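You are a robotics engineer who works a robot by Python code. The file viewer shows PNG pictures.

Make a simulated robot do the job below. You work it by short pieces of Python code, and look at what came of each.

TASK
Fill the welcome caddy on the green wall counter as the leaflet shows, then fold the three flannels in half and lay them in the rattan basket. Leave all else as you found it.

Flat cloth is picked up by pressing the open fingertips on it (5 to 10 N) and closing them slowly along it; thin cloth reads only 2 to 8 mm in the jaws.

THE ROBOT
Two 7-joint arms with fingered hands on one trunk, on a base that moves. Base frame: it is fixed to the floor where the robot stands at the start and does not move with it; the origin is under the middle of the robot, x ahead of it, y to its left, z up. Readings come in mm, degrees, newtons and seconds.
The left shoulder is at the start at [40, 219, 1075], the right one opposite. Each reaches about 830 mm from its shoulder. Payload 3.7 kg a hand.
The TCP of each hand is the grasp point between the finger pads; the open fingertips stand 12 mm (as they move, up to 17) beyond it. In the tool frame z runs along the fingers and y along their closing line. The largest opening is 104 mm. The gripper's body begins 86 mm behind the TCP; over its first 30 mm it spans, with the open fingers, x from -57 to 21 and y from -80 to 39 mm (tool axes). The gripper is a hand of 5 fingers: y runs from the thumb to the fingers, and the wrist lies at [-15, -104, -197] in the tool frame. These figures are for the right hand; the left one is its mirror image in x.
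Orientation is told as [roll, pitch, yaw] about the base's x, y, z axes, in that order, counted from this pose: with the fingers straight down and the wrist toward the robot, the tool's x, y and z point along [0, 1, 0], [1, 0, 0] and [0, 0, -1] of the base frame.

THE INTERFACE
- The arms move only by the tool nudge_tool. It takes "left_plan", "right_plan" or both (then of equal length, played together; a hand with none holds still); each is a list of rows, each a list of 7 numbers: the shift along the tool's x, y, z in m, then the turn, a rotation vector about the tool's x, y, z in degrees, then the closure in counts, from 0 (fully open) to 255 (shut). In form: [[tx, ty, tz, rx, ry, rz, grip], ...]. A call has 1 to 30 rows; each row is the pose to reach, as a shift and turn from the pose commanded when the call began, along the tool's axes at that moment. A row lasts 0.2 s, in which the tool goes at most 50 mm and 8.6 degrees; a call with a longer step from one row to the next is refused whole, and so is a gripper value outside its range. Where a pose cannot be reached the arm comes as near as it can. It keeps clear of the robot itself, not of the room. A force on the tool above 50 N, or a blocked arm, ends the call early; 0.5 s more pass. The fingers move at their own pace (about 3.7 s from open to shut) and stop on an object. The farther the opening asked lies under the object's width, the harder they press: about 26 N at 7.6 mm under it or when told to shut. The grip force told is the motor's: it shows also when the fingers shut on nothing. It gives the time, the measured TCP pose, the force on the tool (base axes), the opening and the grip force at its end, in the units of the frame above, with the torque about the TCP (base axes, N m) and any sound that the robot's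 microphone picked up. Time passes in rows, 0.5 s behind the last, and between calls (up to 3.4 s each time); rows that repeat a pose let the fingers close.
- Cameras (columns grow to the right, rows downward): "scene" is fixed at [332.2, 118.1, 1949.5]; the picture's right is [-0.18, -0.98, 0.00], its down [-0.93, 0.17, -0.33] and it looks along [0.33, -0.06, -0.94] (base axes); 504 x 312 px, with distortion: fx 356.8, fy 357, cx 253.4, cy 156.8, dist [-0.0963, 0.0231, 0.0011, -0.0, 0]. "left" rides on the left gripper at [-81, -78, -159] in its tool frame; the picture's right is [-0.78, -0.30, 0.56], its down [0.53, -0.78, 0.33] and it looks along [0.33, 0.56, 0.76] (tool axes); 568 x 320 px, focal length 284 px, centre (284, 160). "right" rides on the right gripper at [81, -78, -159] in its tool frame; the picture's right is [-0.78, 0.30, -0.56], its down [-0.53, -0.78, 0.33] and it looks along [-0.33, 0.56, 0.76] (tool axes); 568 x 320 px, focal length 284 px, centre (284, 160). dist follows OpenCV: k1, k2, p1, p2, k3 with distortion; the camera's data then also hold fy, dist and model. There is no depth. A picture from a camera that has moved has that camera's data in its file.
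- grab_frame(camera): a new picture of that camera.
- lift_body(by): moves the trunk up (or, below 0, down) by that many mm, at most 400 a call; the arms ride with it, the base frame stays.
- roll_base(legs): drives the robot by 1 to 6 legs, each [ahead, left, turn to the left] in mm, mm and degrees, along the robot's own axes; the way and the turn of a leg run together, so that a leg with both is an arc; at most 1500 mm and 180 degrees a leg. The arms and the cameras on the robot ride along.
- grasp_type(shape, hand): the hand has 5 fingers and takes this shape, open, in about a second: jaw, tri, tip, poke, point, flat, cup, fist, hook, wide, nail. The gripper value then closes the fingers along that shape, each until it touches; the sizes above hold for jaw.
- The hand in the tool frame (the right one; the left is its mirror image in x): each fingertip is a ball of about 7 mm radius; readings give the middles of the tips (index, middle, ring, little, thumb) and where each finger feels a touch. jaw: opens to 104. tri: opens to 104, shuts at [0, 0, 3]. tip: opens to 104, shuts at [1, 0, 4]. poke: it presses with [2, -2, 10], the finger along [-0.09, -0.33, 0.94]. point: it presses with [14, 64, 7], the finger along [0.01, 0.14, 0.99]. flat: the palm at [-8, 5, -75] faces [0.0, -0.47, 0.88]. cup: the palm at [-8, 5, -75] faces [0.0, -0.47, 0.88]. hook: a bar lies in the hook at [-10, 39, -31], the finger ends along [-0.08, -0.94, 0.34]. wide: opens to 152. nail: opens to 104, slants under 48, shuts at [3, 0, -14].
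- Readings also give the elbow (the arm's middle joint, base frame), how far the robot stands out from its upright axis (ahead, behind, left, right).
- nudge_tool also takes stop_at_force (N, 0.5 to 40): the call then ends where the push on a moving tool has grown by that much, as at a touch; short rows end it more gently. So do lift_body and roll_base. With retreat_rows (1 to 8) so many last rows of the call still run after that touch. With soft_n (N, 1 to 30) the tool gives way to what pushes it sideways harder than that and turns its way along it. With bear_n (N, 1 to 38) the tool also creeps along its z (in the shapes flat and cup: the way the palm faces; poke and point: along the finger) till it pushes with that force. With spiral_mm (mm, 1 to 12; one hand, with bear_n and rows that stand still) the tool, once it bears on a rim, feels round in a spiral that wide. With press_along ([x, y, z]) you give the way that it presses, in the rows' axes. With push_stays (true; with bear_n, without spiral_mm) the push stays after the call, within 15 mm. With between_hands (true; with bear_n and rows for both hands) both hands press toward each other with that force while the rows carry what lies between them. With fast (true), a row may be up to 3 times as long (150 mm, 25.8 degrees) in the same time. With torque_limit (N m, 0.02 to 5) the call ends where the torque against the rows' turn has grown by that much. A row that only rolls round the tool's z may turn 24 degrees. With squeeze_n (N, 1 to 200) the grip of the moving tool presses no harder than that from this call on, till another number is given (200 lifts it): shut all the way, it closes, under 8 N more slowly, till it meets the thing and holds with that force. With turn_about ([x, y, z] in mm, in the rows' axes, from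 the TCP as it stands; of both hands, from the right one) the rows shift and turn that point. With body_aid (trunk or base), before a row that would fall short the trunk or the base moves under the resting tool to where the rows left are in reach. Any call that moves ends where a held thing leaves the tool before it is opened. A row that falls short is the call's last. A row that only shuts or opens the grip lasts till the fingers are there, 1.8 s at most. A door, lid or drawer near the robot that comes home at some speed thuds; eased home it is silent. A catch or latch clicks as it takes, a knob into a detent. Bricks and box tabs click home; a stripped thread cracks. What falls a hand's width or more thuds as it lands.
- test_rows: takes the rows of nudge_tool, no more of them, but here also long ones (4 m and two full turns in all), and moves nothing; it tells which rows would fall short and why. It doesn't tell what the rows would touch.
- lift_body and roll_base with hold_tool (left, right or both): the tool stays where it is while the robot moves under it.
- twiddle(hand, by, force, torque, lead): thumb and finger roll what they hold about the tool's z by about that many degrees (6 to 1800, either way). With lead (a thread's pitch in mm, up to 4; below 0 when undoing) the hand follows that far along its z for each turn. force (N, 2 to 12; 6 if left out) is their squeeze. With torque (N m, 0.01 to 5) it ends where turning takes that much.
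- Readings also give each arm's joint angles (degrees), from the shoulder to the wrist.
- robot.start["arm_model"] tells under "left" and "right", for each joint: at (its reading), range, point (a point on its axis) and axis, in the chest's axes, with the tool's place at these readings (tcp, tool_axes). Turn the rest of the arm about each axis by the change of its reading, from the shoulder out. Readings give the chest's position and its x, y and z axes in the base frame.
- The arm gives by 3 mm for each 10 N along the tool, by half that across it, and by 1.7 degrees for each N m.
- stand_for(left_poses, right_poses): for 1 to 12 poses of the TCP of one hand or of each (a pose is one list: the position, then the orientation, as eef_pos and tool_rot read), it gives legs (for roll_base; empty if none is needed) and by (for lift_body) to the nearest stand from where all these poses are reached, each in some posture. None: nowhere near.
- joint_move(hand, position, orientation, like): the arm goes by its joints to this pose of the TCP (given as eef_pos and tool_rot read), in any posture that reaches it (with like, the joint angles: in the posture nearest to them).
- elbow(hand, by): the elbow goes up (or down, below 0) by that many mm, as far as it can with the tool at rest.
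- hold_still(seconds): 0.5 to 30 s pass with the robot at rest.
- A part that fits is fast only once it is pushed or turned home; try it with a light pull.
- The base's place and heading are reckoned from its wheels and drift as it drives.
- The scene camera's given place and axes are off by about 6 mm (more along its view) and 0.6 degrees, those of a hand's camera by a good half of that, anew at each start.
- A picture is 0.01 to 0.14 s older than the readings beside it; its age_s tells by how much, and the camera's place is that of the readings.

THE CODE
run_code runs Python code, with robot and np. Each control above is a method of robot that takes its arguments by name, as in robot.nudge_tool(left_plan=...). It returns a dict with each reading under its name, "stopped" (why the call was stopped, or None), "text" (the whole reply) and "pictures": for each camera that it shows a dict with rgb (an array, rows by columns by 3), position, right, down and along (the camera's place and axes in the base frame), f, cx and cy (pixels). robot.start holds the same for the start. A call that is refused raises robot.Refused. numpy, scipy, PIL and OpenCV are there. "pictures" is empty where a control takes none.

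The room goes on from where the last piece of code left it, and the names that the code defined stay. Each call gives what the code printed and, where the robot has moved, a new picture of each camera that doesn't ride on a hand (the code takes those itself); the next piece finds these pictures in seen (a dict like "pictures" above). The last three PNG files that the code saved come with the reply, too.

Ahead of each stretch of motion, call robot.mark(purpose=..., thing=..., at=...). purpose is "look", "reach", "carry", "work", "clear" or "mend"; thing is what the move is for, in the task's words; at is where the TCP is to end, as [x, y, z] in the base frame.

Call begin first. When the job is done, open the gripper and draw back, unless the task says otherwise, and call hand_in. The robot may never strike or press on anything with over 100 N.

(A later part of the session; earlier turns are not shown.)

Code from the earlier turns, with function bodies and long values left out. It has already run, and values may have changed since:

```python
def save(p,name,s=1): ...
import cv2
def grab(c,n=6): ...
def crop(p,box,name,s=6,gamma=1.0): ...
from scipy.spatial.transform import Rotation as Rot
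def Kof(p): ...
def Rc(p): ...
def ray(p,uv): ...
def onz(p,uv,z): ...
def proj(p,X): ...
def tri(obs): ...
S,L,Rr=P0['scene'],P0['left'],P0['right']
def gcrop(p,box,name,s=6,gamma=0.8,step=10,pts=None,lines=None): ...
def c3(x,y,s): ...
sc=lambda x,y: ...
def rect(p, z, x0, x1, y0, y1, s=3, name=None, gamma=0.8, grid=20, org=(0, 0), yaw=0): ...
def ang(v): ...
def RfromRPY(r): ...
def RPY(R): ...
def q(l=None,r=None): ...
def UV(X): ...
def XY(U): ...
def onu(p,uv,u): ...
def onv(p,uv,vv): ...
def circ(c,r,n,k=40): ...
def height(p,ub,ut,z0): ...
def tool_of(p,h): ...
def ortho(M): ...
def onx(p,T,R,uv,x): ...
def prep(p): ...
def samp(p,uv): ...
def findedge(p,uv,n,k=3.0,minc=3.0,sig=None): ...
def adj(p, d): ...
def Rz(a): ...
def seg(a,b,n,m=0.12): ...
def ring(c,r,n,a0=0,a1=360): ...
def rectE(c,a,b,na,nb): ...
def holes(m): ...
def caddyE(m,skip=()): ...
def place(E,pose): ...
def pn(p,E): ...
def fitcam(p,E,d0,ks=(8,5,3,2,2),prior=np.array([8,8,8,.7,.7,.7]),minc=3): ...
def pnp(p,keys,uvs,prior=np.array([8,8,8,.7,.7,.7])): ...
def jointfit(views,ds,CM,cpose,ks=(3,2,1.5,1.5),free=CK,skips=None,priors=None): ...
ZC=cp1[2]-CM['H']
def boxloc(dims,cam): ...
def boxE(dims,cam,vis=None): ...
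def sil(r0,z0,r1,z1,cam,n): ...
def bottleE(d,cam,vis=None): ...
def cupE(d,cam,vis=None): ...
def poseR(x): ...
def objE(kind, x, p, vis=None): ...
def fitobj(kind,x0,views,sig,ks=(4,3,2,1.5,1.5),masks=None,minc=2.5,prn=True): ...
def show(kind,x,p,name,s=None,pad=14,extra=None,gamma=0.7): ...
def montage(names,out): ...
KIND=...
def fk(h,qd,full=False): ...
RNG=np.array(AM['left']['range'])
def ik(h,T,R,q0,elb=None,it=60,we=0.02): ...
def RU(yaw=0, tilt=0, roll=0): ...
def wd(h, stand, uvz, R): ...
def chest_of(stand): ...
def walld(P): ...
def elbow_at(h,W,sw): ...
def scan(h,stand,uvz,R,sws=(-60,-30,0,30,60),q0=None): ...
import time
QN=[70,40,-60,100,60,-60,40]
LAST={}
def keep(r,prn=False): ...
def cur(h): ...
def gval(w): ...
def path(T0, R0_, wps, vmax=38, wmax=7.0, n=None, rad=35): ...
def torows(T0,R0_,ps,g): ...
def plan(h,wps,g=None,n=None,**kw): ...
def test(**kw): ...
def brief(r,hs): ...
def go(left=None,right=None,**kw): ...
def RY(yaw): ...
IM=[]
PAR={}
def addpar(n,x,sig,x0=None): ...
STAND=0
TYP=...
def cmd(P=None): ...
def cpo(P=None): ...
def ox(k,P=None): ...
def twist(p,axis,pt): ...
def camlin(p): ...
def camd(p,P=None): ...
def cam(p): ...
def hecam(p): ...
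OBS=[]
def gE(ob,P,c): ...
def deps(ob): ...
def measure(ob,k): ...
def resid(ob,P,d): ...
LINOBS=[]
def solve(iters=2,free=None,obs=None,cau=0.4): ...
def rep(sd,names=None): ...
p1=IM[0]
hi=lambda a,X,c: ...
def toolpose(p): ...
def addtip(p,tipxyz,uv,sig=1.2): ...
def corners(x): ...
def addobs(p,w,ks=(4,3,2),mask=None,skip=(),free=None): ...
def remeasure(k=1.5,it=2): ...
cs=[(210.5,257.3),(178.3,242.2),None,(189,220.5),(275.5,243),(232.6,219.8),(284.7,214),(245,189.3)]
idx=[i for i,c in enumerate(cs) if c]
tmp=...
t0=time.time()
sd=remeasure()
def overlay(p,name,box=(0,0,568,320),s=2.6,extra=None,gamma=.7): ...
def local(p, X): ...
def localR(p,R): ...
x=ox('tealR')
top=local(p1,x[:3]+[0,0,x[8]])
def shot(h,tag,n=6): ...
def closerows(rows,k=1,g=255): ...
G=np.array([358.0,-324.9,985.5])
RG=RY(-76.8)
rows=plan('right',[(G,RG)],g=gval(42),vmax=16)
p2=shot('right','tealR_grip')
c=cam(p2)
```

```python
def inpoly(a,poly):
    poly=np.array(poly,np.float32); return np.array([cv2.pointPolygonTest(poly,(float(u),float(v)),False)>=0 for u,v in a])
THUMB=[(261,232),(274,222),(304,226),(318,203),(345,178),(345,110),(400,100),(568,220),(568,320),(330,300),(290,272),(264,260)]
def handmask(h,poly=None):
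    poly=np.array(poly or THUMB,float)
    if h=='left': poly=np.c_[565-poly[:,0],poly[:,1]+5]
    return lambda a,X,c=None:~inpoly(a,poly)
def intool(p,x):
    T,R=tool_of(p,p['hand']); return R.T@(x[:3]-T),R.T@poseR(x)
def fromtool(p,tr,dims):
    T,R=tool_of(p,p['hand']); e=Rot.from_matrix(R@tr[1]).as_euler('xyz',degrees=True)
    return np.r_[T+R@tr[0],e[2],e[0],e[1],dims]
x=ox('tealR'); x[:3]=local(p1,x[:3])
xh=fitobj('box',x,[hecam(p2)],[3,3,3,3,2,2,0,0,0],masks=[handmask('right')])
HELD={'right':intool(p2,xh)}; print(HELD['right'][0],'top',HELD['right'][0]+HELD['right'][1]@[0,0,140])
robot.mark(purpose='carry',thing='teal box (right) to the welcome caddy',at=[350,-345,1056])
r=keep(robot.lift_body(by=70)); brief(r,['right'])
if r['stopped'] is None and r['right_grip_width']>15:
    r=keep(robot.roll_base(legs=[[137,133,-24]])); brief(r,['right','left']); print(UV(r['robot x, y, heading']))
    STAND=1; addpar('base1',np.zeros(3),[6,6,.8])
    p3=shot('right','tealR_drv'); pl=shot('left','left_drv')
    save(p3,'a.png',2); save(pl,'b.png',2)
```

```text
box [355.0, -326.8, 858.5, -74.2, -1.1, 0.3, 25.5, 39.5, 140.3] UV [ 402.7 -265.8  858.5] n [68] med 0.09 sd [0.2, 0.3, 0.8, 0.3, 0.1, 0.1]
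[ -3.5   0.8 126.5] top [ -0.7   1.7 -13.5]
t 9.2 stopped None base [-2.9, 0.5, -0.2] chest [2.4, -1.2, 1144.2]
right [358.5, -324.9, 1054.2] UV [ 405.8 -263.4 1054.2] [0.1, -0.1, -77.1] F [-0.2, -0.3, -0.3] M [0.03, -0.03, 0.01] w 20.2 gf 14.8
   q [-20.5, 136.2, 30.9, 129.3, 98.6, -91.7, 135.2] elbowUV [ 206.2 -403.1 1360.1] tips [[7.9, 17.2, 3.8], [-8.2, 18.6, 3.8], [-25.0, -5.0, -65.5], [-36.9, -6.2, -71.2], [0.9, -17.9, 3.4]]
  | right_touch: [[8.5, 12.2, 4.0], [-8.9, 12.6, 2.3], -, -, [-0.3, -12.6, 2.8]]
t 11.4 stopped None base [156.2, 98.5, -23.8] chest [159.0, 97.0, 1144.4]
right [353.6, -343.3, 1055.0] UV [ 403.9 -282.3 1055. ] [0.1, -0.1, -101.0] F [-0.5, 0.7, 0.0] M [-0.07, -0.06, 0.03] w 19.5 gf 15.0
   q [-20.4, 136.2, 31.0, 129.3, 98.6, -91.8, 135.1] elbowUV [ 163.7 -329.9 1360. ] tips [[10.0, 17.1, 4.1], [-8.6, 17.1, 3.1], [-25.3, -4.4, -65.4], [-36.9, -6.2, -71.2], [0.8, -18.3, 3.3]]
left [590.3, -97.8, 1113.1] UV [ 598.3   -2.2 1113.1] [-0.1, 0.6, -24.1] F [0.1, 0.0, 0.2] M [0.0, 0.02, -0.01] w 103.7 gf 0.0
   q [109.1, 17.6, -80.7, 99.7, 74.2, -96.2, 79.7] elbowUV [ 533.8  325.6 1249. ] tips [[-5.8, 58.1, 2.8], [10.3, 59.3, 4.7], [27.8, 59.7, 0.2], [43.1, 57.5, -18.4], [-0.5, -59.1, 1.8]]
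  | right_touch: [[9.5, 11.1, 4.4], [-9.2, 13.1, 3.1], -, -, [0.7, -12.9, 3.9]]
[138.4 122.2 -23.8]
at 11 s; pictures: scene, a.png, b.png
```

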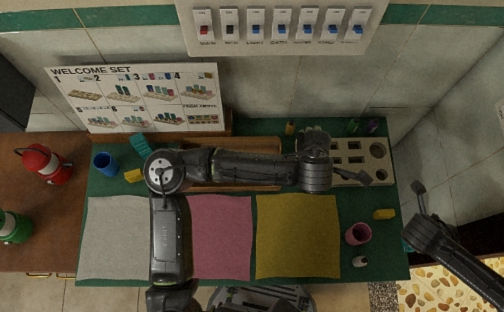

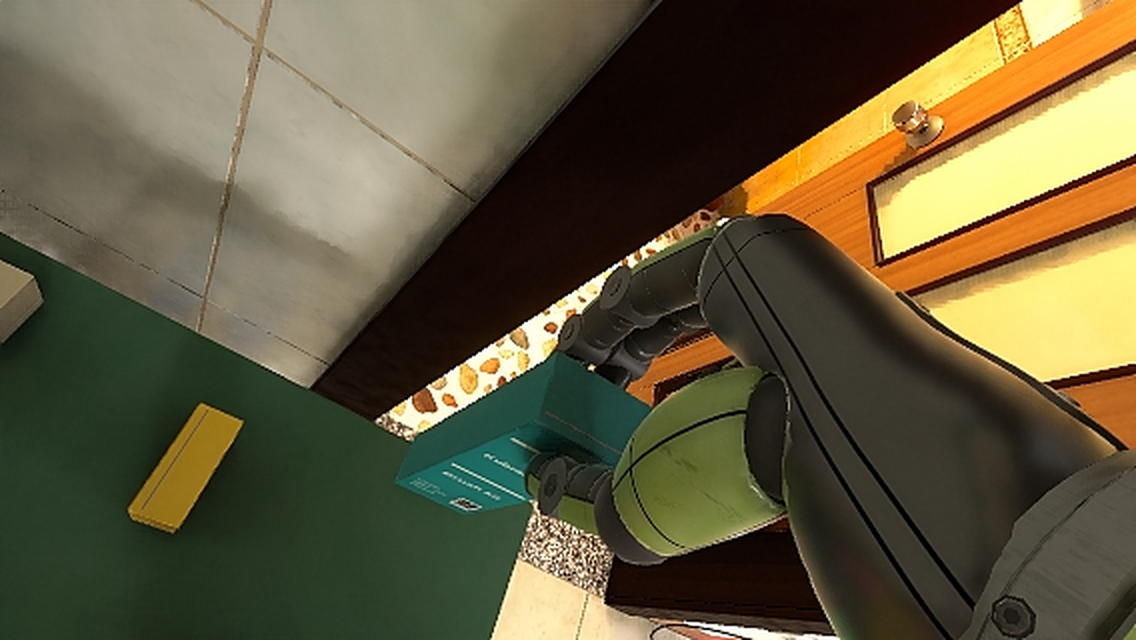

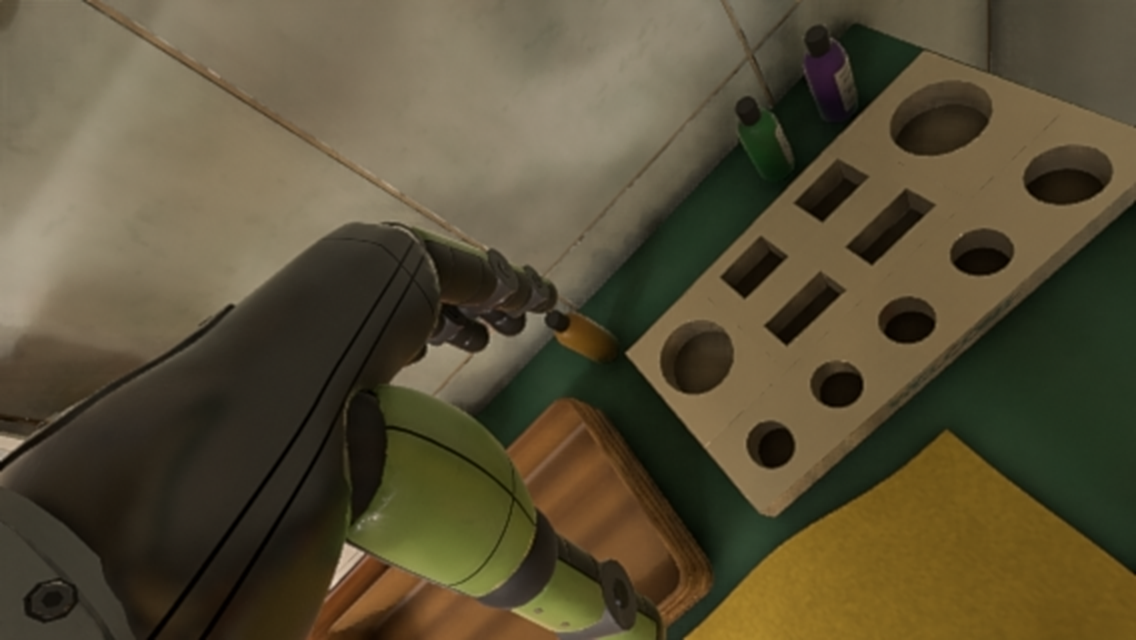

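```python
def heldx(k,p,P=None):
    P=P or PAR; v=P['h_'+k]; Rt=Rot.from_rotvec(np.radians(v[3:])).as_matrix()@HBASE[k]
    return fromtool(p,(v[:3],Rt),P['dim_'+TYP[k.split('#')[0]]])
HBASE={}
_gE0=gE
def gE(ob,P,c):
    t=ob['what']
    if ob.get('held'): return objE(KIND[t],heldx(ob['held'],ob['p'],P),c,ob.get('vis'))
    if t=='caddy': return place(caddyE(cmd(P),ob.get('skip',())),cpo(P))
    return objE(KIND[t],ox(t,P),c,ob.get('vis'))
def deps(ob):
    if ob.get('held'): return ['h_'+ob['held'],'dim_'+TYP[ob['what']]]
    return ['CM','zc','caddy'] if ob['what']=='caddy' else ['o_'+ob['what'],'zc','dim_'+TYP[ob['what']]]
def measure(ob,k):
    p=ob['p']; c=cam(p); t=ob['what']
    if t!='caddy' and KIND[t]=='box':
        x=heldx(ob['held'],p) if ob.get('held') else ox(t); ob['vis']=boxloc(x[6:],poseR(x).T@(c['position']-x[:3]))
    E=gE(ob,PAR,c); a,n=pn(c,E); e,ok=findedge(p,a,n,max(k*(.6 if 'dist' in p else 1),1.25),2.5)
    ok&=((E[0]-c['position'])@c['along'])>20
    if ob.get('mask'): ok&=ob['mask'](a,E[0],c)
    ob.update(e=e,n=n,ok=ok)
def heview(p):
    q=dict(p); q['lin']={'he_'+p['hand']:np.eye(6)}; q['tag']=p['tag']+'_h'; return q
def truetool(p,P=None):
    # pose of the tool in the world, with the arm's errors
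    P=P or PAR; c=adj(p,camd(p,P)); k=adj(p,P['he_'+p['hand']]); T,R=tool_of(p,p['hand']); M=Rc(c)@Rc(k).T
    return c['position']+M@(T-k['position']),M@R
def addheld(key,p,tr=None,ks=(3,2),mask=None):
    w=key.split('#')[0]
    if tr is not None:
        HBASE[key]=tr[1]; addpar('h_'+key,np.r_[tr[0],0,0,0],[6,6,4,4,4,5 if KIND[w]=='box' else .001])
    q=heview(p); ob=dict(p=q,what=w,held=key,mask=mask or handmask(p['hand'])); OBS.append(ob)
    for k in ks: measure(ob,k); solve(1,free=['h_'+key],obs=[ob],cau=k/3)
    return ob
def onfloor(key,p,sig=.6):
    def f(P):
        T,R=truetool(p,P); return np.array([((T+R@P['h_'+key][:3])[2]-P['zc'][0]-.3)/sig])
    LINOBS.append((f,['h_'+key,'zc']+list(camlin(p))))
def touchy(key,p,sig=.5):
    ft=np.array(p['st'][p['hand']+'_fingertips']); y=(ft[4,1]+(ft[0,1]+ft[1,1])/2)/2
    def f(P):
        v=P['h_'+key]; a=(Rot.from_rotvec(np.radians(v[3:])).as_matrix()@HBASE[key])[:,2]
        return np.array([((v[:3]+a*(3.5-v[2])/a[2])[1]-y)/sig])
    LINOBS.append((f,['h_'+key]))
for k in (8,5):
    ob=dict(p=pl,what='caddy'); camlin(pl); measure(ob,k); solve(2,free=['base1'],obs=[ob],cau=k/2)
print(PAR['base1'])
addobs(pl,'caddy',(4,3,2))
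for w in('purple','green','amber'): addobs(pl,w,(3,2),mask=(lambda a,X,c:X[:,2]>ZC+8) if w!='amber' else (lambda a,X,c:X[:,2]<ZC+60))
addobs(p2,'soapR',(3,2)); addobs(p3,'soapR',(4,3,2))
addheld('tealR#1',p2,HELD['right']); onfloor('tealR#1',p2); touchy('tealR#1',p2)
sd=remeasure(); sd=remeasure()
rep(sd,['base1','he_left','he_right','zc','caddy','CM','dim_teal','dim_soap','dim_bot','h_tealR#1','o_green','o_purple','o_amber'])
print([(ob['p'].get('tag','S'),ob['what'],int(ob['ok'].sum()),round(ob['med'],2)) for ob in OBS[-8:]])
overlay(pl,'a.png',(260,0,568,270),4)
xh=fitobj('box',heldx('tealR#1',p3),[hecam(p3)],[3,3,.01,3,2,2,0,0,0],masks=[handmask('right')]); print(intool(p3,xh)[0])
```

```text
[3.9 3.  0.1]
base1 [2.96, 2.47, 0.13] +- [1.11, 1.13, 0.12]
he_left [2.4, -1.85, 3.56, 0.3, -0.16, -0.07] +- [0.92, 0.9, 1.55, 0.2, 0.2, 0.22]
he_right [-1.75, -0.57, -2.13, -0.16, -0.19, -0.13] +- [0.54, 0.64, 0.84, 0.14, 0.11, 0.19]
zc [860.49] +- [2.0]
caddy [646.62, -244.31, -9.08] +- [1.51, 1.44, 0.18]
CM [155.38, 301.74, 30.93, -50.26, 56.18, 15.21, 19.38, -112.57, 31.93, 112.44, 28.38, 51.33, 37.16, 28.17, 42.4, 1.06, 37.11, 22.31, 52.61, 116.4] +- [0.72, 1.3, 0.42, 0.26, 0.25, 0.08, 0.12, 0.5, 0.22, 0.49, 0.15, 0.3, 0.23, 0.33, 0.36, 0.17, 0.21, 0.23, 0.35, 0.51]
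dim_teal [25.35, 39.47, 140.25] +- [0.17, 0.28, 0.93]
dim_soap [19.87, 49.64, 49.75] +- [0.13, 0.25, 0.5]
dim_bot [14.73, 58.0, 7.06, 65.83, 80.9] +- [0.12, 0.0, 0.16, 0.56, 0.58]
h_tealR#1 [-2.89, 0.08, 123.59, -0.4, -0.25, 0.3] +- [0.68, 0.49, 1.37, 0.18, 0.2, 0.4]
o_green [759.34, -303.95, 0.0] +- [1.92, 1.73, 0.0]
o_purple [746.84, -366.76, 0.0] +- [1.91, 1.79, 0.0]
o_amber [788.6, -96.96, 0.0] +- [2.09, 1.77, 0.0]
[('init_right', 'tealR', 41, np.float64(0.19)), ('left_drv', 'caddy', 364, np.float64(0.09)), ('left_drv', 'purple', 39, np.float64(0.16)), ('left_drv', 'green', 39, np.float64(0.13)), ('left_drv', 'amber', 29, np.float64(0.24)), ('tealR_grip', 'soapR', 87, np.float64(0.16)), ('tealR_drv', 'soapR', 65, np.float64(0.23)), ('tealR_grip_h', 'tealR', 68, np.float64(0.11))]
box [350.7, -341.8, 931.7, -99.3, -1.5, 0.1, 25.3, 39.5, 140.3] UV [ 400.9 -281.3  931.7] n [64] med 0.14 sd [0.1, 0.1, 0.0, 0.3, 0.1, 0.1]
[ -2.9  -0.7 123.6]
at 11 s; pictures: a.png
```

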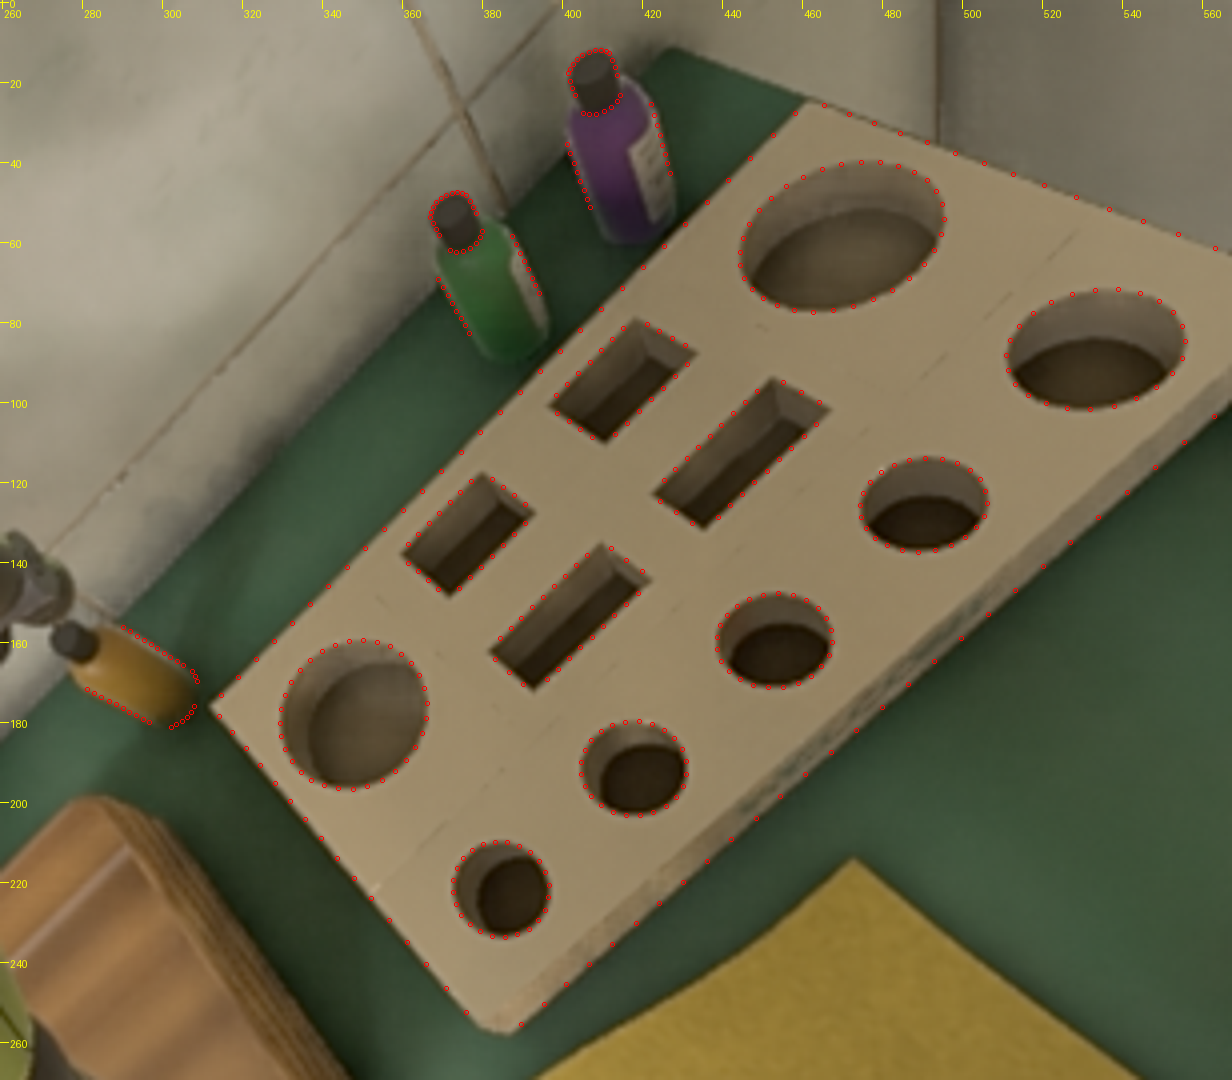

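```python
Sa=cam(S); La=cam(L); ZC=PAR['zc'][0]
for o in [[(Sa,(224.3,130.3)),(La,(209.5,93.5))],[(Sa,(181.4,103.9)),(La,(89.5,74))],[(Sa,(145.5,104.5)),(La,(56.5,105.5))]]:
    X,e=tri(o); print(UV(X),e)
def slot(k):
    cp=cpo(); return Rz(cp[3])@np.array([*holes(cmd())[k],0])+cp[:3],cp[3]
def w2t(X):
    b=PAR['base%d'%STAND]; B=np.array(LAST['chest position']); X=np.array(X,float)
    return B+Rz(-b[2])@(X-B-np.array([b[0],b[1],0]))
def heldtr(key):
    v=PAR['h_'+key]; return v[:3],Rot.from_rotvec(np.radians(v[3:])).as_matrix()@HBASE[key]
def toolfor(key,X,Robj):
    t,Rt=heldtr(key); R=Robj@Rt.T; return np.array(X)-R@t,R
X,yw=slot('tealR'); Tp,Rp=toolfor('tealR#1',w2t(X+[0,0,12]),Rz(yw-PAR['base1'][2])); print(Tp,UV(Tp),RPY(Rp))
xl=ox('tealL'); preL=w2t(xl[:3]+[0,0,172]); print(xl,UV(preL))
def both(lw,rw,gl=None,gr=None,kl={},kr={}):
    a=plan('left',lw,gl,**kl); b=plan('right',rw,gr,**kr); n=max(len(a),len(b))
    return plan('left',lw,gl,n=n,**kl),plan('right',rw,gr,n=n,**kr)
lw=[(XY([640,300,1105]),RU(5)),(XY([712,480,1075]),RY(xl[3]-2)),(preL,RY(xl[3]))]
rw=[(XY([540,-240,1062]),RU(-45)),(Tp+XY([-25,0,25]),Rp),(Tp,Rp)]
a,b=both(lw,rw,gval(54)); print(len(a)); test(left=a,right=b)
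```

```text
[767.2 240.2 940.2] [0.7, 0.7]
[ 786.8  350.  1078.9] [0.1, 0.1]
[ 786.6  450.1 1081. ] [0.5, 0.5]
[ 687.6 -292.9 1027. ] [ 725.6 -179.2 1027. ] [  1.4   0.  -11.7]
[791.8 373.6 860.5  15.1   0.    0.   25.3  39.5 140.3] [ 720.2  491.2 1032.5]
16
right hand would fall short: row 15, 16 (row 15: joint 1, 2 at its end (1 is at the shoulder); short by 13.0 mm and 1.0 degrees; another posture of the arm reaches the last pose; with body_aid the robot looks for a place from which the rows are in reach)
left fingertips at the last pose, as now bent (base frame): [[846.0, 380.0, 1031.0], [843.0, 397.0, 1030.0], [839.0, 414.0, 1034.0], [833.0, 427.0, 1053.0], [732.0, 356.0, 1031.0]]
right fingertips at the last pose, as now bent (base frame): [[705.0, -287.0, 1023.0], [701.0, -305.0, 1024.0], [677.0, -318.0, 1091.0], [673.0, -330.0, 1097.0], [669.0, -288.0, 1024.0]]
at 11 s; pictures: scene
```

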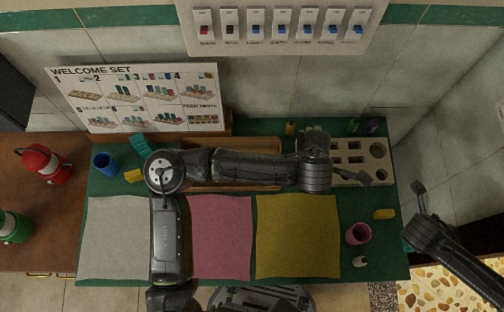

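```python
def chest(): return np.array(LAST['chest position']),ortho(np.array(LAST['chest axes']).T)
def ikw(h,T,R,sw,q0=QN):
    B,C=chest(); Tl=C.T@(np.array(T)-B); Rl=C.T@R; W=Tl+Rl@np.array([-15 if h=='right' else 15,-104,-197])
    q,e,pts=ik(h,Tl,Rl,q0,elbow_at(h,W,sw),it=60); return q,e
def simj(h,q0,q1,held=None,n=13):
    B,C=chest(); out=[]
    for s in np.linspace(0,1,n):
        t,r,pts,ax=fk(h,np.array(q0)+s*(np.array(q1)-q0),True); T=C@t+B; R=C@r
        out.append(np.r_[UV(T),UV(T+R@(held if held is not None else np.zeros(3))),np.degrees(np.arccos(-R[2,2])),UV(C@pts[3]+B),walld(np.linspace(UV(C@pts[3]+B),UV(C@pts[5]+B),8)).min()])
    return np.array(out)
q0=np.array(LAST['right_joint angles'])
for tgt in [Tp+[0,0,45],Tp+XY([-100,0,45])]:
  for sw in(-40,-10):
    q1,e=ikw('right',tgt,Rp,sw); print(UV(tgt),sw,q1.round(),round(e,1)); print(simj('right',q0,q1,np.array([0,0,124.]),9).round())
```

```text
[ 725.6 -179.2 1072. ] -40 [ 81.  21. -45.  71.  50. -90.  22.] 0.0
[[ 403. -280. 1057.  404. -281.  933.    0.  165. -329. 1361.  190.]
 [ 408. -350. 1086.  426. -338.  964.   10.   97. -366. 1315.  149.]
 [ 406. -409. 1085.  435. -382.  967.   19.   58. -393. 1246.   84.]
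 [ 417. -443. 1057.  452. -402.  945.   26.   57. -408. 1169.   27.]
 [ 456. -446. 1018.  488. -391.  912.   31.   93. -412. 1100.    0.]
 [ 521. -414.  990.  544. -352.  886.   32.  158. -401. 1054.    0.]
 [ 599. -352.  989.  607. -294.  880.   28.  240. -375. 1041.   45.]
 [ 672. -270. 1017.  670. -232.  899.   18.  322. -333. 1062.  103.]
 [ 726. -179. 1072.  726. -176.  948.    1.  387. -274. 1110.  158.]]
[ 725.6 -179.2 1072. ] -10 [ 97.  29. -77.  71.  73. -74.  30.] 0.0
[[ 403. -280. 1057.  404. -281.  933.    0.  165. -329. 1361.  190.]
 [ 401. -349. 1077.  417. -331.  956.   11.   93. -363. 1320.  147.]
 [ 398. -399. 1067.  428. -362.  953.   22.   51. -388. 1255.   76.]
 [ 417. -421. 1035.  452. -365.  930.   32.   49. -406. 1182.   21.]
 [ 464. -410.  999.  496. -338.  903.   39.   86. -413. 1120.    0.]
 [ 534. -368.  980.  553. -289.  886.   41.  153. -409. 1084.    7.]
 [ 608. -305.  986.  612. -234.  884.   35.  233. -391. 1085.   49.]
 [ 674. -237. 1017.  669. -192.  902.   22.  308. -356. 1120.   85.]
 [ 726. -179. 1072.  726. -176.  948.    1.  362. -305. 1183.  127.]]
[ 625.6 -179.2 1072. ] -40 [  72.   33.  -39.   99.   55. -101.   32.] 0.0
[[ 403. -280. 1057.  404. -281.  933.    0.  165. -329. 1361.  190.]
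 [ 396. -336. 1077.  406. -327.  953.    6.  102. -363. 1321.  163.]
 [ 388. -377. 1074.  404. -355.  953.   12.   62. -388. 1261.  122.]
 [ 393. -397. 1053.  412. -363.  935.   18.   52. -405. 1192.   81.]
 [ 419. -394. 1027.  435. -349.  912.   23.   74. -412. 1126.   57.]
 [ 465. -368. 1009.  474. -318.  896.   24.  124. -409. 1075.   54.]
 [ 522. -320. 1008.  523. -274.  893.   22.  193. -393. 1048.   72.]
 [ 579. -255. 1030.  575. -225.  910.   14.  268. -365. 1049.   93.]
 [ 626. -179. 1072.  626. -176.  948.    1.  339. -323. 1077.  110.]]
[ 625.6 -179.2 1072. ] -10 [ 96.  45. -75.  99.  74. -80.  42.] 0.0
[[ 403. -280. 1057.  404. -281.  933.    0.  165. -329. 1361.  190.]
 [ 391. -337. 1073.  402. -324.  950.    8.   95. -357. 1329.  162.]
 [ 382. -373. 1066.  403. -344.  947.   17.   51. -380. 1274.  116.]
 [ 392. -385. 1043.  417. -339.  931.   25.   38. -398. 1211.   75.]
 [ 426. -372. 1020.  448. -313.  913.   31.   60. -410. 1154.   53.]
 [ 477. -337. 1008.  490. -272.  903.   32.  109. -415. 1115.   56.]
 [ 533. -287. 1014.  536. -228.  905.   28.  175. -410. 1105.   71.]
 [ 584. -230. 1037.  580. -192.  919.   18.  242. -393. 1127.   83.]
 [ 626. -179. 1072.  626. -176.  948.    1.  299. -362. 1175.   86.]]
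at 11 s; pictures: none, as the robot has not moved
```

```python
res=[]
for u in(420,470,520,570):
 for v in(-160,-210,-260):
  for z in(1070,1110):
   for yw in(-60,-30,0):
    for sw in(-60,-35):
     T=XY([u,v,z]); R=RU(yw); q1,e=ikw('right',T,R,sw,[30,55,-15,120,60,-80,50])
     if e>1 or np.min(np.minimum(q1-RNG[:,0],RNG[:,1]-q1))<8: continue
     s=simj('right',q0,q1,np.array([0,0,124.]),9); ln=np.linspace(s[0,:3],s[-1,:3],9)
     res.append((np.linalg.norm(s[:,:3]-ln,axis=1).max(),u,v,z,yw,sw,s[:,1].min(),s[:,5].min(),s[:,6].max(),s[:,10].min(),q1.round(),s[-1,7:10].round()))
res.sort(key=lambda r:r[0]-0.25*r[1])
for r_ in res[:22]: print(np.round(r_[:10]),r_[10],r_[11])
```

```text
code26:10: RuntimeWarning: invalid value encountered in arccos
  out.append(np.r_[UV(T),UV(T+R@(held if held is not None else np.zeros(3))),np.degrees(np.arccos(-R[2,2])),UV(C@pts[3]+B),walld(np.linspace(UV(C@pts[3]+B),UV(C@pts[5]+B),8)).min()])
[  69.  420. -260. 1070.    0.  -35. -320.  933.   nan  146.] [ 43.  70.  -5. 132.  83. -99.  31.] [ 136. -409. 1077.]
[  79.  420. -260. 1110.    0.  -35. -329.  933.   nan  142.] [  61.   71.  -17.  127.   88. -101.   33.] [ 148. -414. 1110.]
[  99.  470. -260. 1070.    0.  -35. -344.  929.   nan  118.] [ 56.  63. -20. 124.  76. -99.  30.] [ 183. -404. 1077.]
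[  92.  420. -210. 1110.    0.  -35. -324.  933.   nan  145.] [  71.   64.  -25.  133.   88. -106.   44.] [ 191. -408. 1114.]
[ 105.  470. -260. 1110.    0.  -35. -349.  933.   nan  112.] [  69.   64.  -28.  120.   81. -102.   31.] [ 194. -407. 1109.]
[ 124.  520. -260. 1070.    0.  -35. -366.  921.   nan   90.] [ 64.  57. -30. 115.  71. -98.  28.] [ 223. -394. 1080.]
[ 113.  470. -210. 1070.    0.  -35. -339.  919.   nan  124.] [  62.   57.  -27.  129.   74. -104.   40.] [ 220. -394. 1077.]
[ 115.  470. -210. 1110.    0.  -35. -343.  933.   nan  116.] [  73.   57.  -31.  125.   79. -106.   41.] [ 232. -396. 1109.]
[ 128.  520. -260. 1110.    0.  -35. -370.  933.   nan   83.] [  74.   57.  -35.  111.   75. -101.   28.] [ 234. -395. 1110.]
[ 148.  570. -260. 1070.    0.  -35. -388.  913.   nan   61.] [ 69.  51. -37. 105.  67. -96.  25.] [ 260. -380. 1086.]
[ 135.  520. -210. 1070.    0.  -35. -358.  912.   nan  103.] [  67.   51.  -33.  120.   68. -102.   36.] [ 254. -381. 1078.]
[ 138.  520. -210. 1110.    0.  -35. -361.  933.   nan   97.] [  76.   50.  -36.  116.   73. -105.   37.] [ 266. -381. 1109.]
[ 151.  570. -260. 1110.    0.  -35. -391.  933.   nan   53.] [ 78.  50. -40. 102.  70. -98.  25.] [ 270. -379. 1115.]
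[ 158.  570. -210. 1070.    0.  -35. -376.  905.   nan   79.] [ 71.  45. -39. 110.  64. -99.  32.] [ 285. -365. 1083.]
[ 160.  570. -210. 1110.    0.  -35. -379.  929.   nan   72.] [  78.   44.  -41.  106.   68. -102.   32.] [ 296. -364. 1112.]
[ 148.  520. -160. 1070.    0.  -35. -353.  902.   nan   93.] [  70.   44.  -37.  123.   66. -107.   45.] [ 291. -361. 1077.]
[ 170.  570. -160. 1070.    0.  -35. -371.  897.   nan   89.] [  72.   39.  -41.  113.   61. -103.   40.] [ 315. -345. 1081.]
[ 171.  570. -160. 1110.    0.  -35. -373.  919.   nan   82.] [  79.   38.  -42.  109.   65. -106.   40.] [ 325. -342. 1111.]
at 11 s; pictures: none, as the robot has not moved
```

```python
rw=[(XY([425,-232,1088]),RU(-3))]
preL=w2t(xl[:3]+[0,0,175])
lw=[(XY([640,300,1105]),RU(5)),(XY([708,478,1075]),RY(xl[3]-2)),(preL,RY(xl[3]))]
a,b=both(lw,rw,gval(46)); t=test(left=a,right=b)
if 'fall short' not in t['text']:
    robot.mark(purpose='reach',thing='teal box (left), while the right hand carries the other teal box',at=preL.tolist())
    keep(robot.grasp_type(shape='tri',hand='left'))
    a,b=both(lw,rw,gval(46))
    go(left=a,right=b)
    pl2=shot('left','tealL_pre'); c=cam(pl2)
    gcrop(pl2,(0,0,568,320),'a.png',2.6,0.7,step=20,pts=proj(c,objE('box',ox('tealL'),c)[0]))
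```

```text
every row is in reach
left fingertips at the last pose, as now bent (base frame): [[846.0, 380.0, 1034.0], [843.0, 397.0, 1033.0], [839.0, 414.0, 1037.0], [833.0, 427.0, 1056.0], [732.0, 356.0, 1034.0]]
right fingertips at the last pose, as now bent (base frame): [[400.0, -291.0, 1084.0], [396.0, -309.0, 1085.0], [372.0, -321.0, 1153.0], [368.0, -332.0, 1159.0], [364.0, -292.0, 1085.0]]
t 16.7 stopped None base [156.2, 98.5, -23.8] chest [157.8, 98.9, 1144.2]
left [789.3, 371.1, 1035.3] UV [ 719.8  492.5 1035.3] [-0.2, 0.1, 14.7] F [-0.1, 0.0, 0.0] M [0.0, -0.02, 0.0] w 46.4 gf 0.0
   q [95.6, 81.7, -79.7, 101.3, 63.0, -84.8, 56.0] elbowUV [ 374.3  608.7 1155. ] tips [[-8.4, 30.1, 4.1], [9.8, 31.0, 4.2], [24.7, -6.8, -56.3], [35.2, -8.2, -61.3], [-0.6, -30.8, 2.6]]
right [382.9, -297.0, 1087.9] UV [ 425.5 -232.  1087.9] [-0.2, -0.1, -12.1] F [-0.1, 0.7, -0.2] M [-0.1, -0.01, -0.06] w 19.5 gf 15.1
   q [-7.7, 106.5, 33.8, 133.1, 95.3, -68.0, 42.4] elbowUV [  74.6 -398.2 1243. ] tips [[10.0, 16.5, 3.8], [-8.6, 17.1, 3.1], [-25.3, -4.4, -65.4], [-36.9, -6.2, -71.2], [0.8, -18.3, 3.3]]
  | right_touch: [[8.8, 12.3, 3.8], [-8.4, 13.2, 2.7], -, -, [1.6, -12.5, 3.7]] | left joints allow a turn about the tool's z of: [130.0, -120.0] | right joints allow a turn about the tool's z of: [130.0, -200.0]
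at 17 s; pictures: scene, a.png
```

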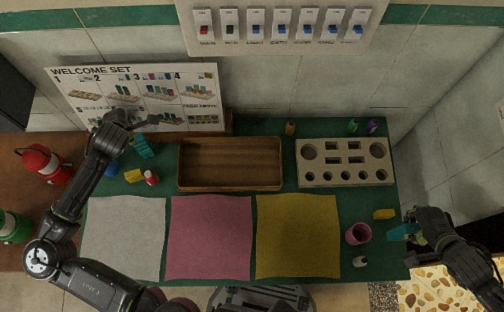

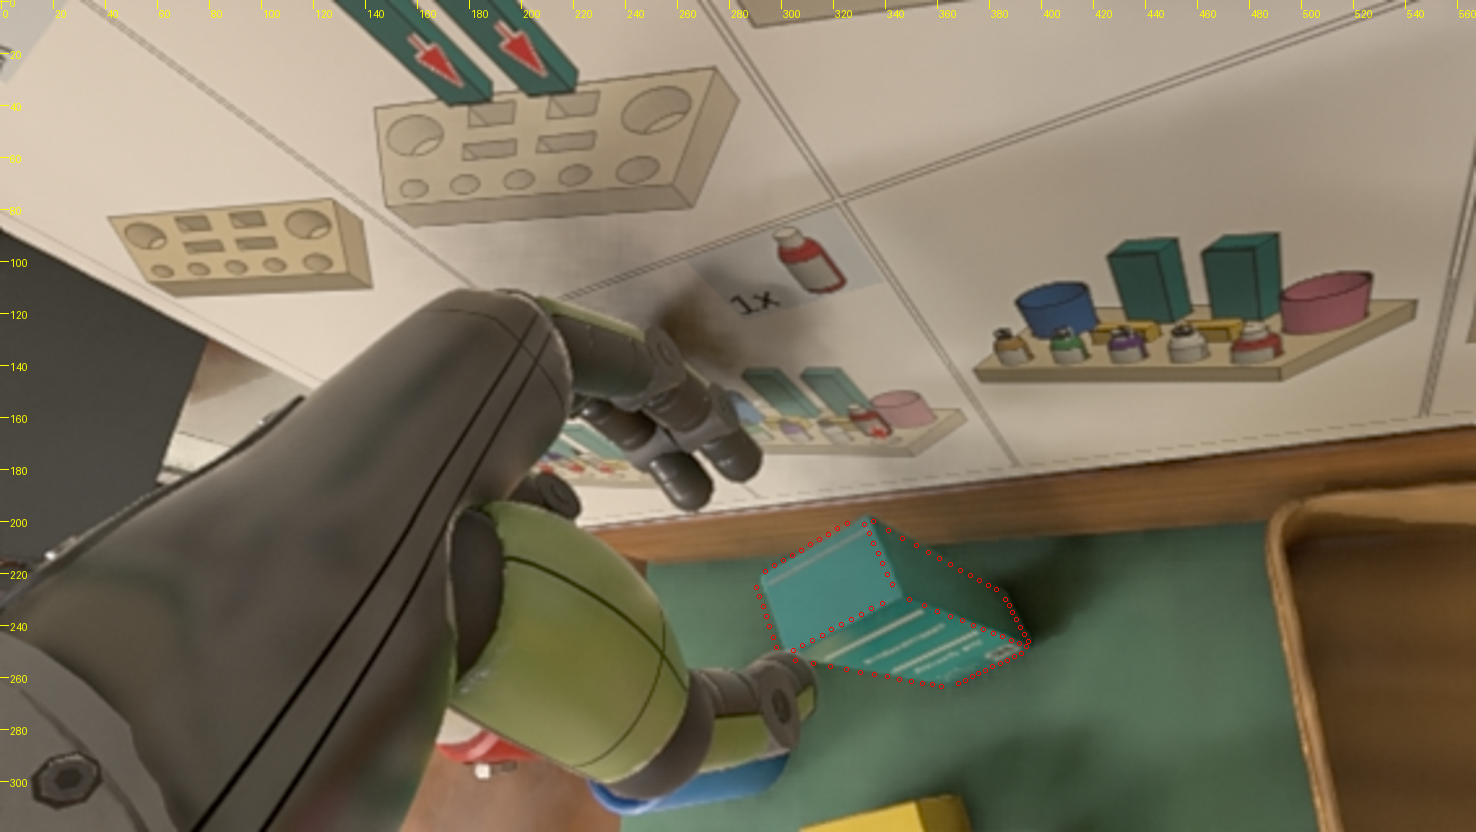

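```python
def simj(h,q0,q1,held=None,n=13):
    B,C=chest(); out=[]
    for s in np.linspace(0,1,n):
        t,r,pts,ax=fk(h,np.array(q0)+s*(np.array(q1)-q0),True); T=C@t+B; R=C@r
        out.append(np.r_[UV(T),UV(T+R@(held if held is not None else np.zeros(3))),np.degrees(np.arccos(np.clip(-R[2,2],-1,1))),UV(C@pts[3]+B),walld(np.linspace(UV(C@pts[3]+B),UV(C@pts[5]+B),8)).min()])
    return np.array(out)
q0=np.array(LAST['right_joint angles'])
for tgt in [(470,-225,1088),(530,-210,1088),(600,-195,1088)]:
  for sw in(-40,-25):
    q1,e=ikw('right',XY(tgt),Rp,sw,[30,55,-15,120,60,-80,50]); print(tgt,sw,q1.round(),round(e,1)); print(simj('right',q0,q1,np.array([0,0,124.]),7).round())
```

```text
(470, -225, 1088) -40 [  62.   55.  -22.  126.   75. -108.   39.] 0.0
[[ 425. -230. 1089.  425. -230.  965.    0.   75. -396. 1244.  179.]
 [ 416. -266. 1089.  419. -263.  966.    2.   57. -403. 1199.  165.]
 [ 412. -285. 1083.  418. -276.  959.    5.   59. -408. 1153.  151.]
 [ 418. -287. 1075.  424. -274.  951.    7.   81. -411. 1113.  141.]
 [ 432. -275. 1070.  436. -260.  947.    7.  119. -409. 1083.  135.]
 [ 451. -253. 1074.  453. -241.  951.    6.  169. -402. 1070.  131.]
 [ 470. -225. 1088.  470. -222.  964.    1.  224. -390. 1075.  121.]]
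(470, -225, 1088) -25 [ 76.  66. -42. 126.  81. -94.  42.] 0.0
[[ 425. -230. 1089.  425. -230.  965.    0.   75. -396. 1244.  179.]
 [ 417. -262. 1089.  420. -258.  965.    3.   55. -401. 1209.  166.]
 [ 415. -278. 1084.  421. -267.  960.    6.   53. -406. 1172.  153.]
 [ 422. -278. 1077.  428. -262.  954.    8.   69. -410. 1140.  143.]
 [ 436. -266. 1074.  440. -248.  951.    9.  100. -413. 1119.  138.]
 [ 453. -247. 1077.  455. -233.  954.    7.  141. -413. 1114.  136.]
 [ 470. -225. 1088.  470. -222.  964.    1.  184. -408. 1126.  130.]]
(530, -210, 1088) -40 [  68.   46.  -30.  116.   66. -107.   37.] 0.0
[[ 425. -230. 1089.  425. -230.  965.    0.   75. -396. 1244.  179.]
 [ 422. -277. 1090.  428. -272.  966.    4.   57. -405. 1191.  155.]
 [ 426. -301. 1079.  435. -289.  956.    7.   64. -409. 1137.  131.]
 [ 443. -303. 1067.  452. -284.  944.   10.   96. -409. 1092.  115.]
 [ 470. -285. 1061.  476. -264.  939.   10.  148. -403. 1064.  110.]
 [ 501. -252. 1067.  504. -235.  944.    8.  210. -390. 1058.  109.]
 [ 530. -210. 1088.  530. -207.  964.    1.  275. -367. 1077.   99.]]
(530, -210, 1088) -25 [ 80.  56. -49. 116.  74. -94.  41.] 0.0
[[ 425. -230. 1089.  425. -230.  965.    0.   75. -396. 1244.  179.]
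 [ 423. -272. 1089.  429. -264.  966.    4.   55. -403. 1199.  156.]
 [ 429. -292. 1080.  438. -275.  957.    9.   60. -409. 1153.  132.]
 [ 447. -290. 1069.  456. -266.  948.   12.   88. -412. 1116.  117.]
 [ 474. -271. 1065.  480. -245.  944.   12.  133. -411. 1097.  112.]
 [ 503. -242. 1071.  506. -222.  949.    9.  188. -405. 1100.  111.]
 [ 530. -210. 1088.  530. -207.  964.    1.  241. -391. 1127.  105.]]
(600, -195, 1088) -40 [  73.   37.  -37.  102.   59. -103.   32.] 0.0
[[ 425. -230. 1089.  425. -230.  965.    0.   75. -396. 1244.  179.]
 [ 431. -290. 1092.  441. -282.  969.    6.   57. -406. 1182.  143.]
 [ 444. -323. 1078.  459. -305.  956.   11.   71. -410. 1121.  104.]
 [ 473. -325. 1059.  488. -299.  939.   14.  114. -406. 1073.   84.]
 [ 516. -299. 1050.  526. -270.  930.   14.  179. -394. 1048.   83.]
 [ 562. -252. 1060.  566. -230.  938.   10.  252. -372. 1052.   94.]
 [ 600. -195. 1088.  600. -192.  964.    1.  321. -337. 1085.   99.]]
(600, -195, 1088) -25 [ 84.  45. -54. 102.  68. -92.  38.] 0.0
[[ 425. -230. 1089.  425. -230.  965.    0.   75. -396. 1244.  179.]
 [ 431. -284. 1091.  440. -273.  968.    7.   55. -405. 1189.  144.]
 [ 447. -310. 1077.  461. -287.  956.   13.   67. -410. 1135.  105.]
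 [ 478. -308. 1061.  492. -275.  943.   17.  108. -410. 1094.   86.]
 [ 520. -280. 1055.  529. -246.  936.   17.  168. -404. 1077.   85.]
 [ 564. -238. 1064.  567. -213.  942.   12.  236. -389. 1090.   91.]
 [ 600. -195. 1088.  600. -192.  964.    1.  296. -363. 1132.   88.]]
at 17 s; pictures: none, as the robot has not moved
```

```python
tgt=XY([500,-218,1088]); q1,e=ikw('right',tgt,Rp,-30,[30,55,-15,120,60,-80,50]); print(q1)
robot.mark(purpose='carry',thing='teal box (right) to its slot in the welcome caddy',at=Tp.tolist())
r=keep(robot.joint_move(hand='right',position=tgt.tolist(),orientation=RPY(Rp).tolist(),like=q1.tolist())); brief(r,['right'])
rw=[(Tp+XY([-30,-3,25]),Rp),(Tp,Rp)]
b=plan('right',rw); t=test(right=b)
if r['stopped'] is None and 'fall short' not in t['text'] and r['right_grip_width']>15:
    go(right=b)
    p4=shot('right','tealR_ins'); c=cam(p4)
    gcrop(p4,(0,0,568,320),'a.png',2.6,0.7,step=20,pts=np.vstack([proj(c,place(caddyE(cmd()),cpo())[0]),proj(hecam(p4),objE('box',heldx('tealR#1',p4),hecam(p4))[0])]))
```

```text
[ 72.9  57.9 -38.1 121.1  75.2 -98.9  40.5]
Traceback (most recent call last):
  File "code30", line 4, in <module>
    r=keep(robot.joint_move(hand='right',position=tgt.tolist(),orientation=RPY(Rp).tolist(),like=q1.tolist())); brief(r,['right'])
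           ~~~~~~~~~~~~~~~~^^^^^^^^^^^^^^^^^^^^^^^^^^^^^^^^^^^^^^^^^^^^^^^^^^^^^^^^^^^^^^^^^^^^^^^^^^^^^^^^^^
Refused: it found no way there; nothing moved
at 17 s; pictures: scene
```

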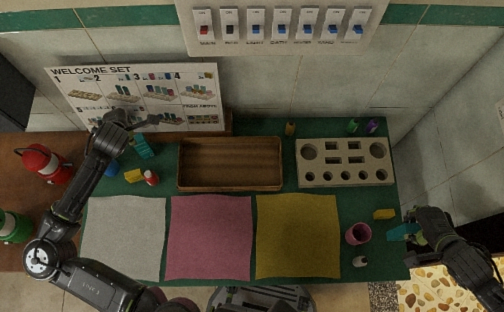

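```python
for rw in ([(Tp+XY([-30,-3,25]),Rp),(Tp,Rp)],[(Tp+XY([-30,-3,25]),Rp),(Tp,Rp),(Tp-[0,0,40],Rp)],[(XY([794,-243,1000]),RU(0))]):
    test(right=plan('right',rw))
# how near does the elbow's circle pass the shoulder's first axis?
q=np.array(LAST['right_joint angles']); T_,R_=fk('right',q); W=T_+R_@np.array([-15,-104,-197])
for sw in range(25,-50,-5):
    q,e,pts=ik('right',T_,R_,q,elbow_at('right',W,sw),it=40); print(sw,q.round(),round(e,1),pts[3].round())
```

```text
right hand would fall short: row 9, 10 (row 9: joint 1, 2 at its end (1 is at the shoulder); short by 9.0 mm and 0.0 degrees; another posture of the arm reaches the last pose; with body_aid the robot looks for a place from which the rows are in reach)
right fingertips at the last pose, as now bent (base frame): [[705.0, -286.0, 1023.0], [702.0, -305.0, 1024.0], [678.0, -318.0, 1091.0], [673.0, -330.0, 1097.0], [670.0, -288.0, 1024.0]]
right hand would fall short: row 9, 10, 11 (row 9: joint 1, 2 at its end (1 is at the shoulder); short by 12.0 mm and 0.0 degrees; another posture of the arm reaches the last pose; with body_aid the robot looks for a place from which the rows are in reach)
right fingertips at the last pose, as now bent (base frame): [[705.0, -286.0, 983.0], [702.0, -305.0, 984.0], [678.0, -318.0, 1051.0], [673.0, -330.0, 1057.0], [670.0, -288.0, 984.0]]
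right hand would fall short: row 10, 11, 12 (row 10: joint 1, 2 at its end (1 is at the shoulder); short by 24.0 mm and 0.0 degrees; another posture of the arm reaches the last pose; with body_aid the robot looks for a place from which the rows are in reach)
right fingertips at the last pose, as now bent (base frame): [[762.0, -360.0, 996.0], [760.0, -379.0, 997.0], [736.0, -391.0, 1065.0], [732.0, -403.0, 1071.0], [727.0, -363.0, 997.0]]
25 [  8. 124.   9. 133. 104. -48.  38.] 0.0 [  32. -477.  183.]
20 [  7. 120.  13. 133. 102. -53.  40.] 0.0 [  39. -490.  164.]
15 [  4. 116.  17. 133. 100. -57.  41.] 0.0 [  47. -500.  145.]
10 [  1. 111.  23. 133.  98. -62.  42.] 0.0 [  56. -509.  125.]
5 [ -6. 108.  31. 133.  96. -67.  42.] 0.0 [  66. -516.  105.]
0 [-15. 104.  43. 133.  94. -71.  43.] 0.0 [  76. -522.   84.]
-5 [-31. 101.  61. 133.  92. -76.  43.] 0.0 [  88. -525.   64.]
-10 [-55. 100.  86. 133.  91. -81.  43.] 0.0 [ 100. -526.   44.]
-15 [-65. 100.  97. 133.  90. -83.  43.] 0.1 [ 105. -526.   35.]
-20 [-65. 100.  97. 133.  90. -83.  43.] 0.1 [ 105. -526.   35.]
-25 [-65. 100.  97. 133.  90. -83.  43.] 0.1 [ 105. -526.   35.]
-30 [-65. 100.  97. 133.  90. -83.  43.] 0.1 [ 105. -526.   35.]
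-35 [-65. 100.  97. 133.  90. -83.  43.] 0.1 [ 105. -526.   35.]
-40 [-65. 100.  97. 133.  90. -83.  43.] 0.1 [ 105. -526.   35.]
-45 [-65. 100.  97. 133.  90. -83.  43.] 0.1 [ 105. -526.   35.]
at 17 s; pictures: scene
```

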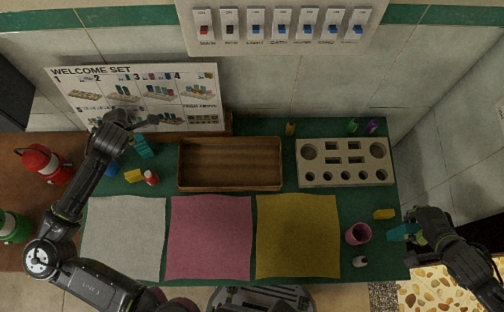

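```python
done=False
for tgt,sw in [((480,-220,1120),-25),((450,-230,1120),-20),((450,-230,1100),-35),((430,-232,1100),-25),((430,-232,1140),-25)]:
    T=XY(tgt); q1,e=ikw('right',T,Rp,sw,[30,55,-15,120,60,-80,50]); s=simj('right',q0,q1,np.array([0,0,124.]),9)
    print(tgt,sw,q1.round(),round(e,1),'vmin',s[:,1].min().round(),'zmin',s[:,5].min().round(),'wall',s[:,10].min().round())
    if e>1 or s[:,1].min()<-315: continue
    try:
        r=keep(robot.joint_move(hand='right',position=T.tolist(),orientation=RPY(Rp).tolist(),like=q1.tolist())); brief(r,['right']); done=True; break
    except robot.Refused as ex: print('refused',ex)
```

```text
(480, -220, 1120) -25 [ 86.  63. -48. 121.  84. -97.  42.] 0.0 vmin -282.0 zmin 965.0 wall 124.0
refused it found no way there; nothing moved
(450, -230, 1120) -20 [ 96.  72. -58. 125.  90. -91.  41.] 0.0 vmin -275.0 zmin 965.0 wall 143.0
refused it found no way there; nothing moved
(450, -230, 1100) -35 [  66.   63.  -25.  127.   81. -104.   40.] 0.0 vmin -279.0 zmin 959.0 wall 133.0
refused it found no way there; nothing moved
(430, -232, 1100) -25 [ 76.  74. -38. 130.  88. -94.  41.] 0.0 vmin -270.0 zmin 964.0 wall 153.0
refused it found no way there; nothing moved
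(430, -232, 1140) -25 [ 95.  73. -50. 125.  93. -96.  41.] 0.0 vmin -274.0 zmin 965.0 wall 149.0
refused it found no way there; nothing moved
at 17 s; pictures: scene
```

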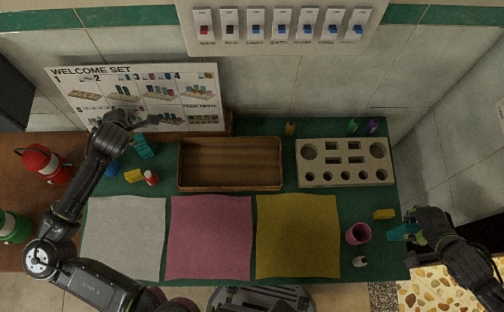

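```python
B,C=chest(); Elat=np.array([38.7,-217.3-318,1.5])
def sdist(T,R): return np.linalg.norm(C.T@(np.array(T)+R@np.array([-15,-104,-197])-B)-Elat)-293.6
print(sdist(*cur('right')))
t0=time.time(); good=[]
for via in [(425,-270,1060,0),(425,-285,1040,10),(400,-270,1040,0),(400,-285,1040,15),(410,-270,1030,30),(380,-285,1020,20),(425,-250,1040,45),(380,-290,1060,30),(400,-280,1000,20)]:
    T=XY(via[:3]); R=RU(via[3])
    rows=plan('right',[(T,R),(XY([520,-240,1040]),RU(via[3]/2)),(Tp+XY([-30,-3,20]),Rp),(Tp,Rp)])
    t=robot.test_rows(right_plan=rows); print(via,round(sdist(T,R)),t['text'].split('\n')[0][:130])
print(time.time()-t0)
```

```text
58.41893845378161
(425, -270, 1060, 0) 30 right hand would fall short: row 10, 11 (row 10: joint 1, 2 at its end (1 is at the shoulder); short by 7.0 mm and 0.0 degrees; an
(425, -285, 1040, 10) 17 right hand would fall short: row 11, 12 (row 11: joint 1, 2 at its end (1 is at the shoulder); short by 8.0 mm and 0.0 degrees; an
(400, -270, 1040, 0) 2 right hand would fall short: row 12, 13 (row 12: joint 1, 2 at its end (1 is at the shoulder); short by 9.0 mm and 0.0 degrees; an
(400, -285, 1040, 15) -6 every row is in reach
(410, -270, 1030, 30) 12 every row is in reach
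(380, -285, 1020, 20) -28 every row is in reach
(425, -250, 1040, 45) 47 right hand would fall short: row 17, 18 (row 17: joint 1, 2 at its end (1 is at the shoulder); short by 8.0 mm and 0.0 degrees; an
(380, -290, 1060, 30) -10 every row is in reach
(400, -280, 1000, 20) -13 every row is in reach
1.4007542133331299
at 17 s; pictures: scene
```

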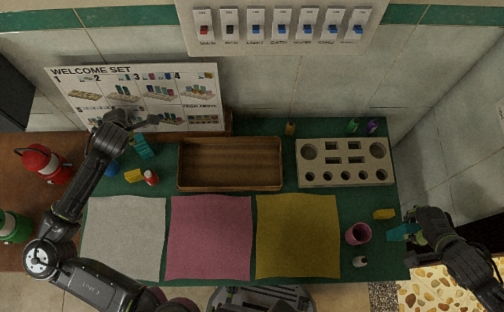

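```python
ok=False
for via in [(400,-283,1045,15),(392,-285,1045,20),(385,-288,1045,24)]:
    rows=plan('right',[(XY(via[:3]),RU(via[3])),(XY([490,-258,1072]),RU(via[3]/2)),(Tp+XY([-35,-6,28]),Rp),(Tp,Rp)],vmax=32)
    t=robot.test_rows(right_plan=rows); print(via,len(rows),t['text'].split('\n')[0][:130])
    if 'fall short' not in t['text']: ok=True; break
def heldpts(key,p):
    c=hecam(p); return proj(c,objE(KIND[key.split('#')[0]],heldx(key,p),c)[0])
def look(p,key,name='a.png',box=(0,0,568,320),s=2.6):
    c=cam(p); gcrop(p,box,name,s,0.7,step=20,pts=np.vstack([proj(c,place(caddyE(cmd()),cpo())[0]),heldpts(key,p)]))
if ok:
    robot.mark(purpose='carry',thing='teal box (right) to its slot in the welcome caddy',at=Tp.tolist())
    go(right=rows); p4=shot('right','tealR_ins'); look(p4,'tealR#1')
```

```text
(400, -283, 1045, 15) 15 every row is in reach
t 21.2 stopped None base [156.1, 98.5, -23.8] chest [160.1, 99.2, 1144.3]
right [687.5, -292.7, 1026.3] UV [ 725.5 -179.  1026.3] [1.4, 0.0, -11.9] F [0.1, 0.4, -0.1] M [-0.05, 0.02, -0.02] w 19.8 gf 15.1
   q [75.1, 23.1, -46.0, 74.4, 48.6, -86.4, 23.2] elbowUV [ 375.8 -280.4 1082.1] tips [[8.7, 16.0, 3.7], [-8.6, 17.1, 3.1], [-25.3, -4.4, -65.4], [-36.9, -6.2, -71.2], [1.2, -20.1, 2.5]]
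  | right_touch: [[9.3, 11.7, 4.7], [-9.8, 12.0, 4.0], -, -, [0.2, -13.5, 3.3]] | right joints allow a turn about the tool's z of: [90.0, -70.0]
at 21 s; pictures: scene, a.png
```

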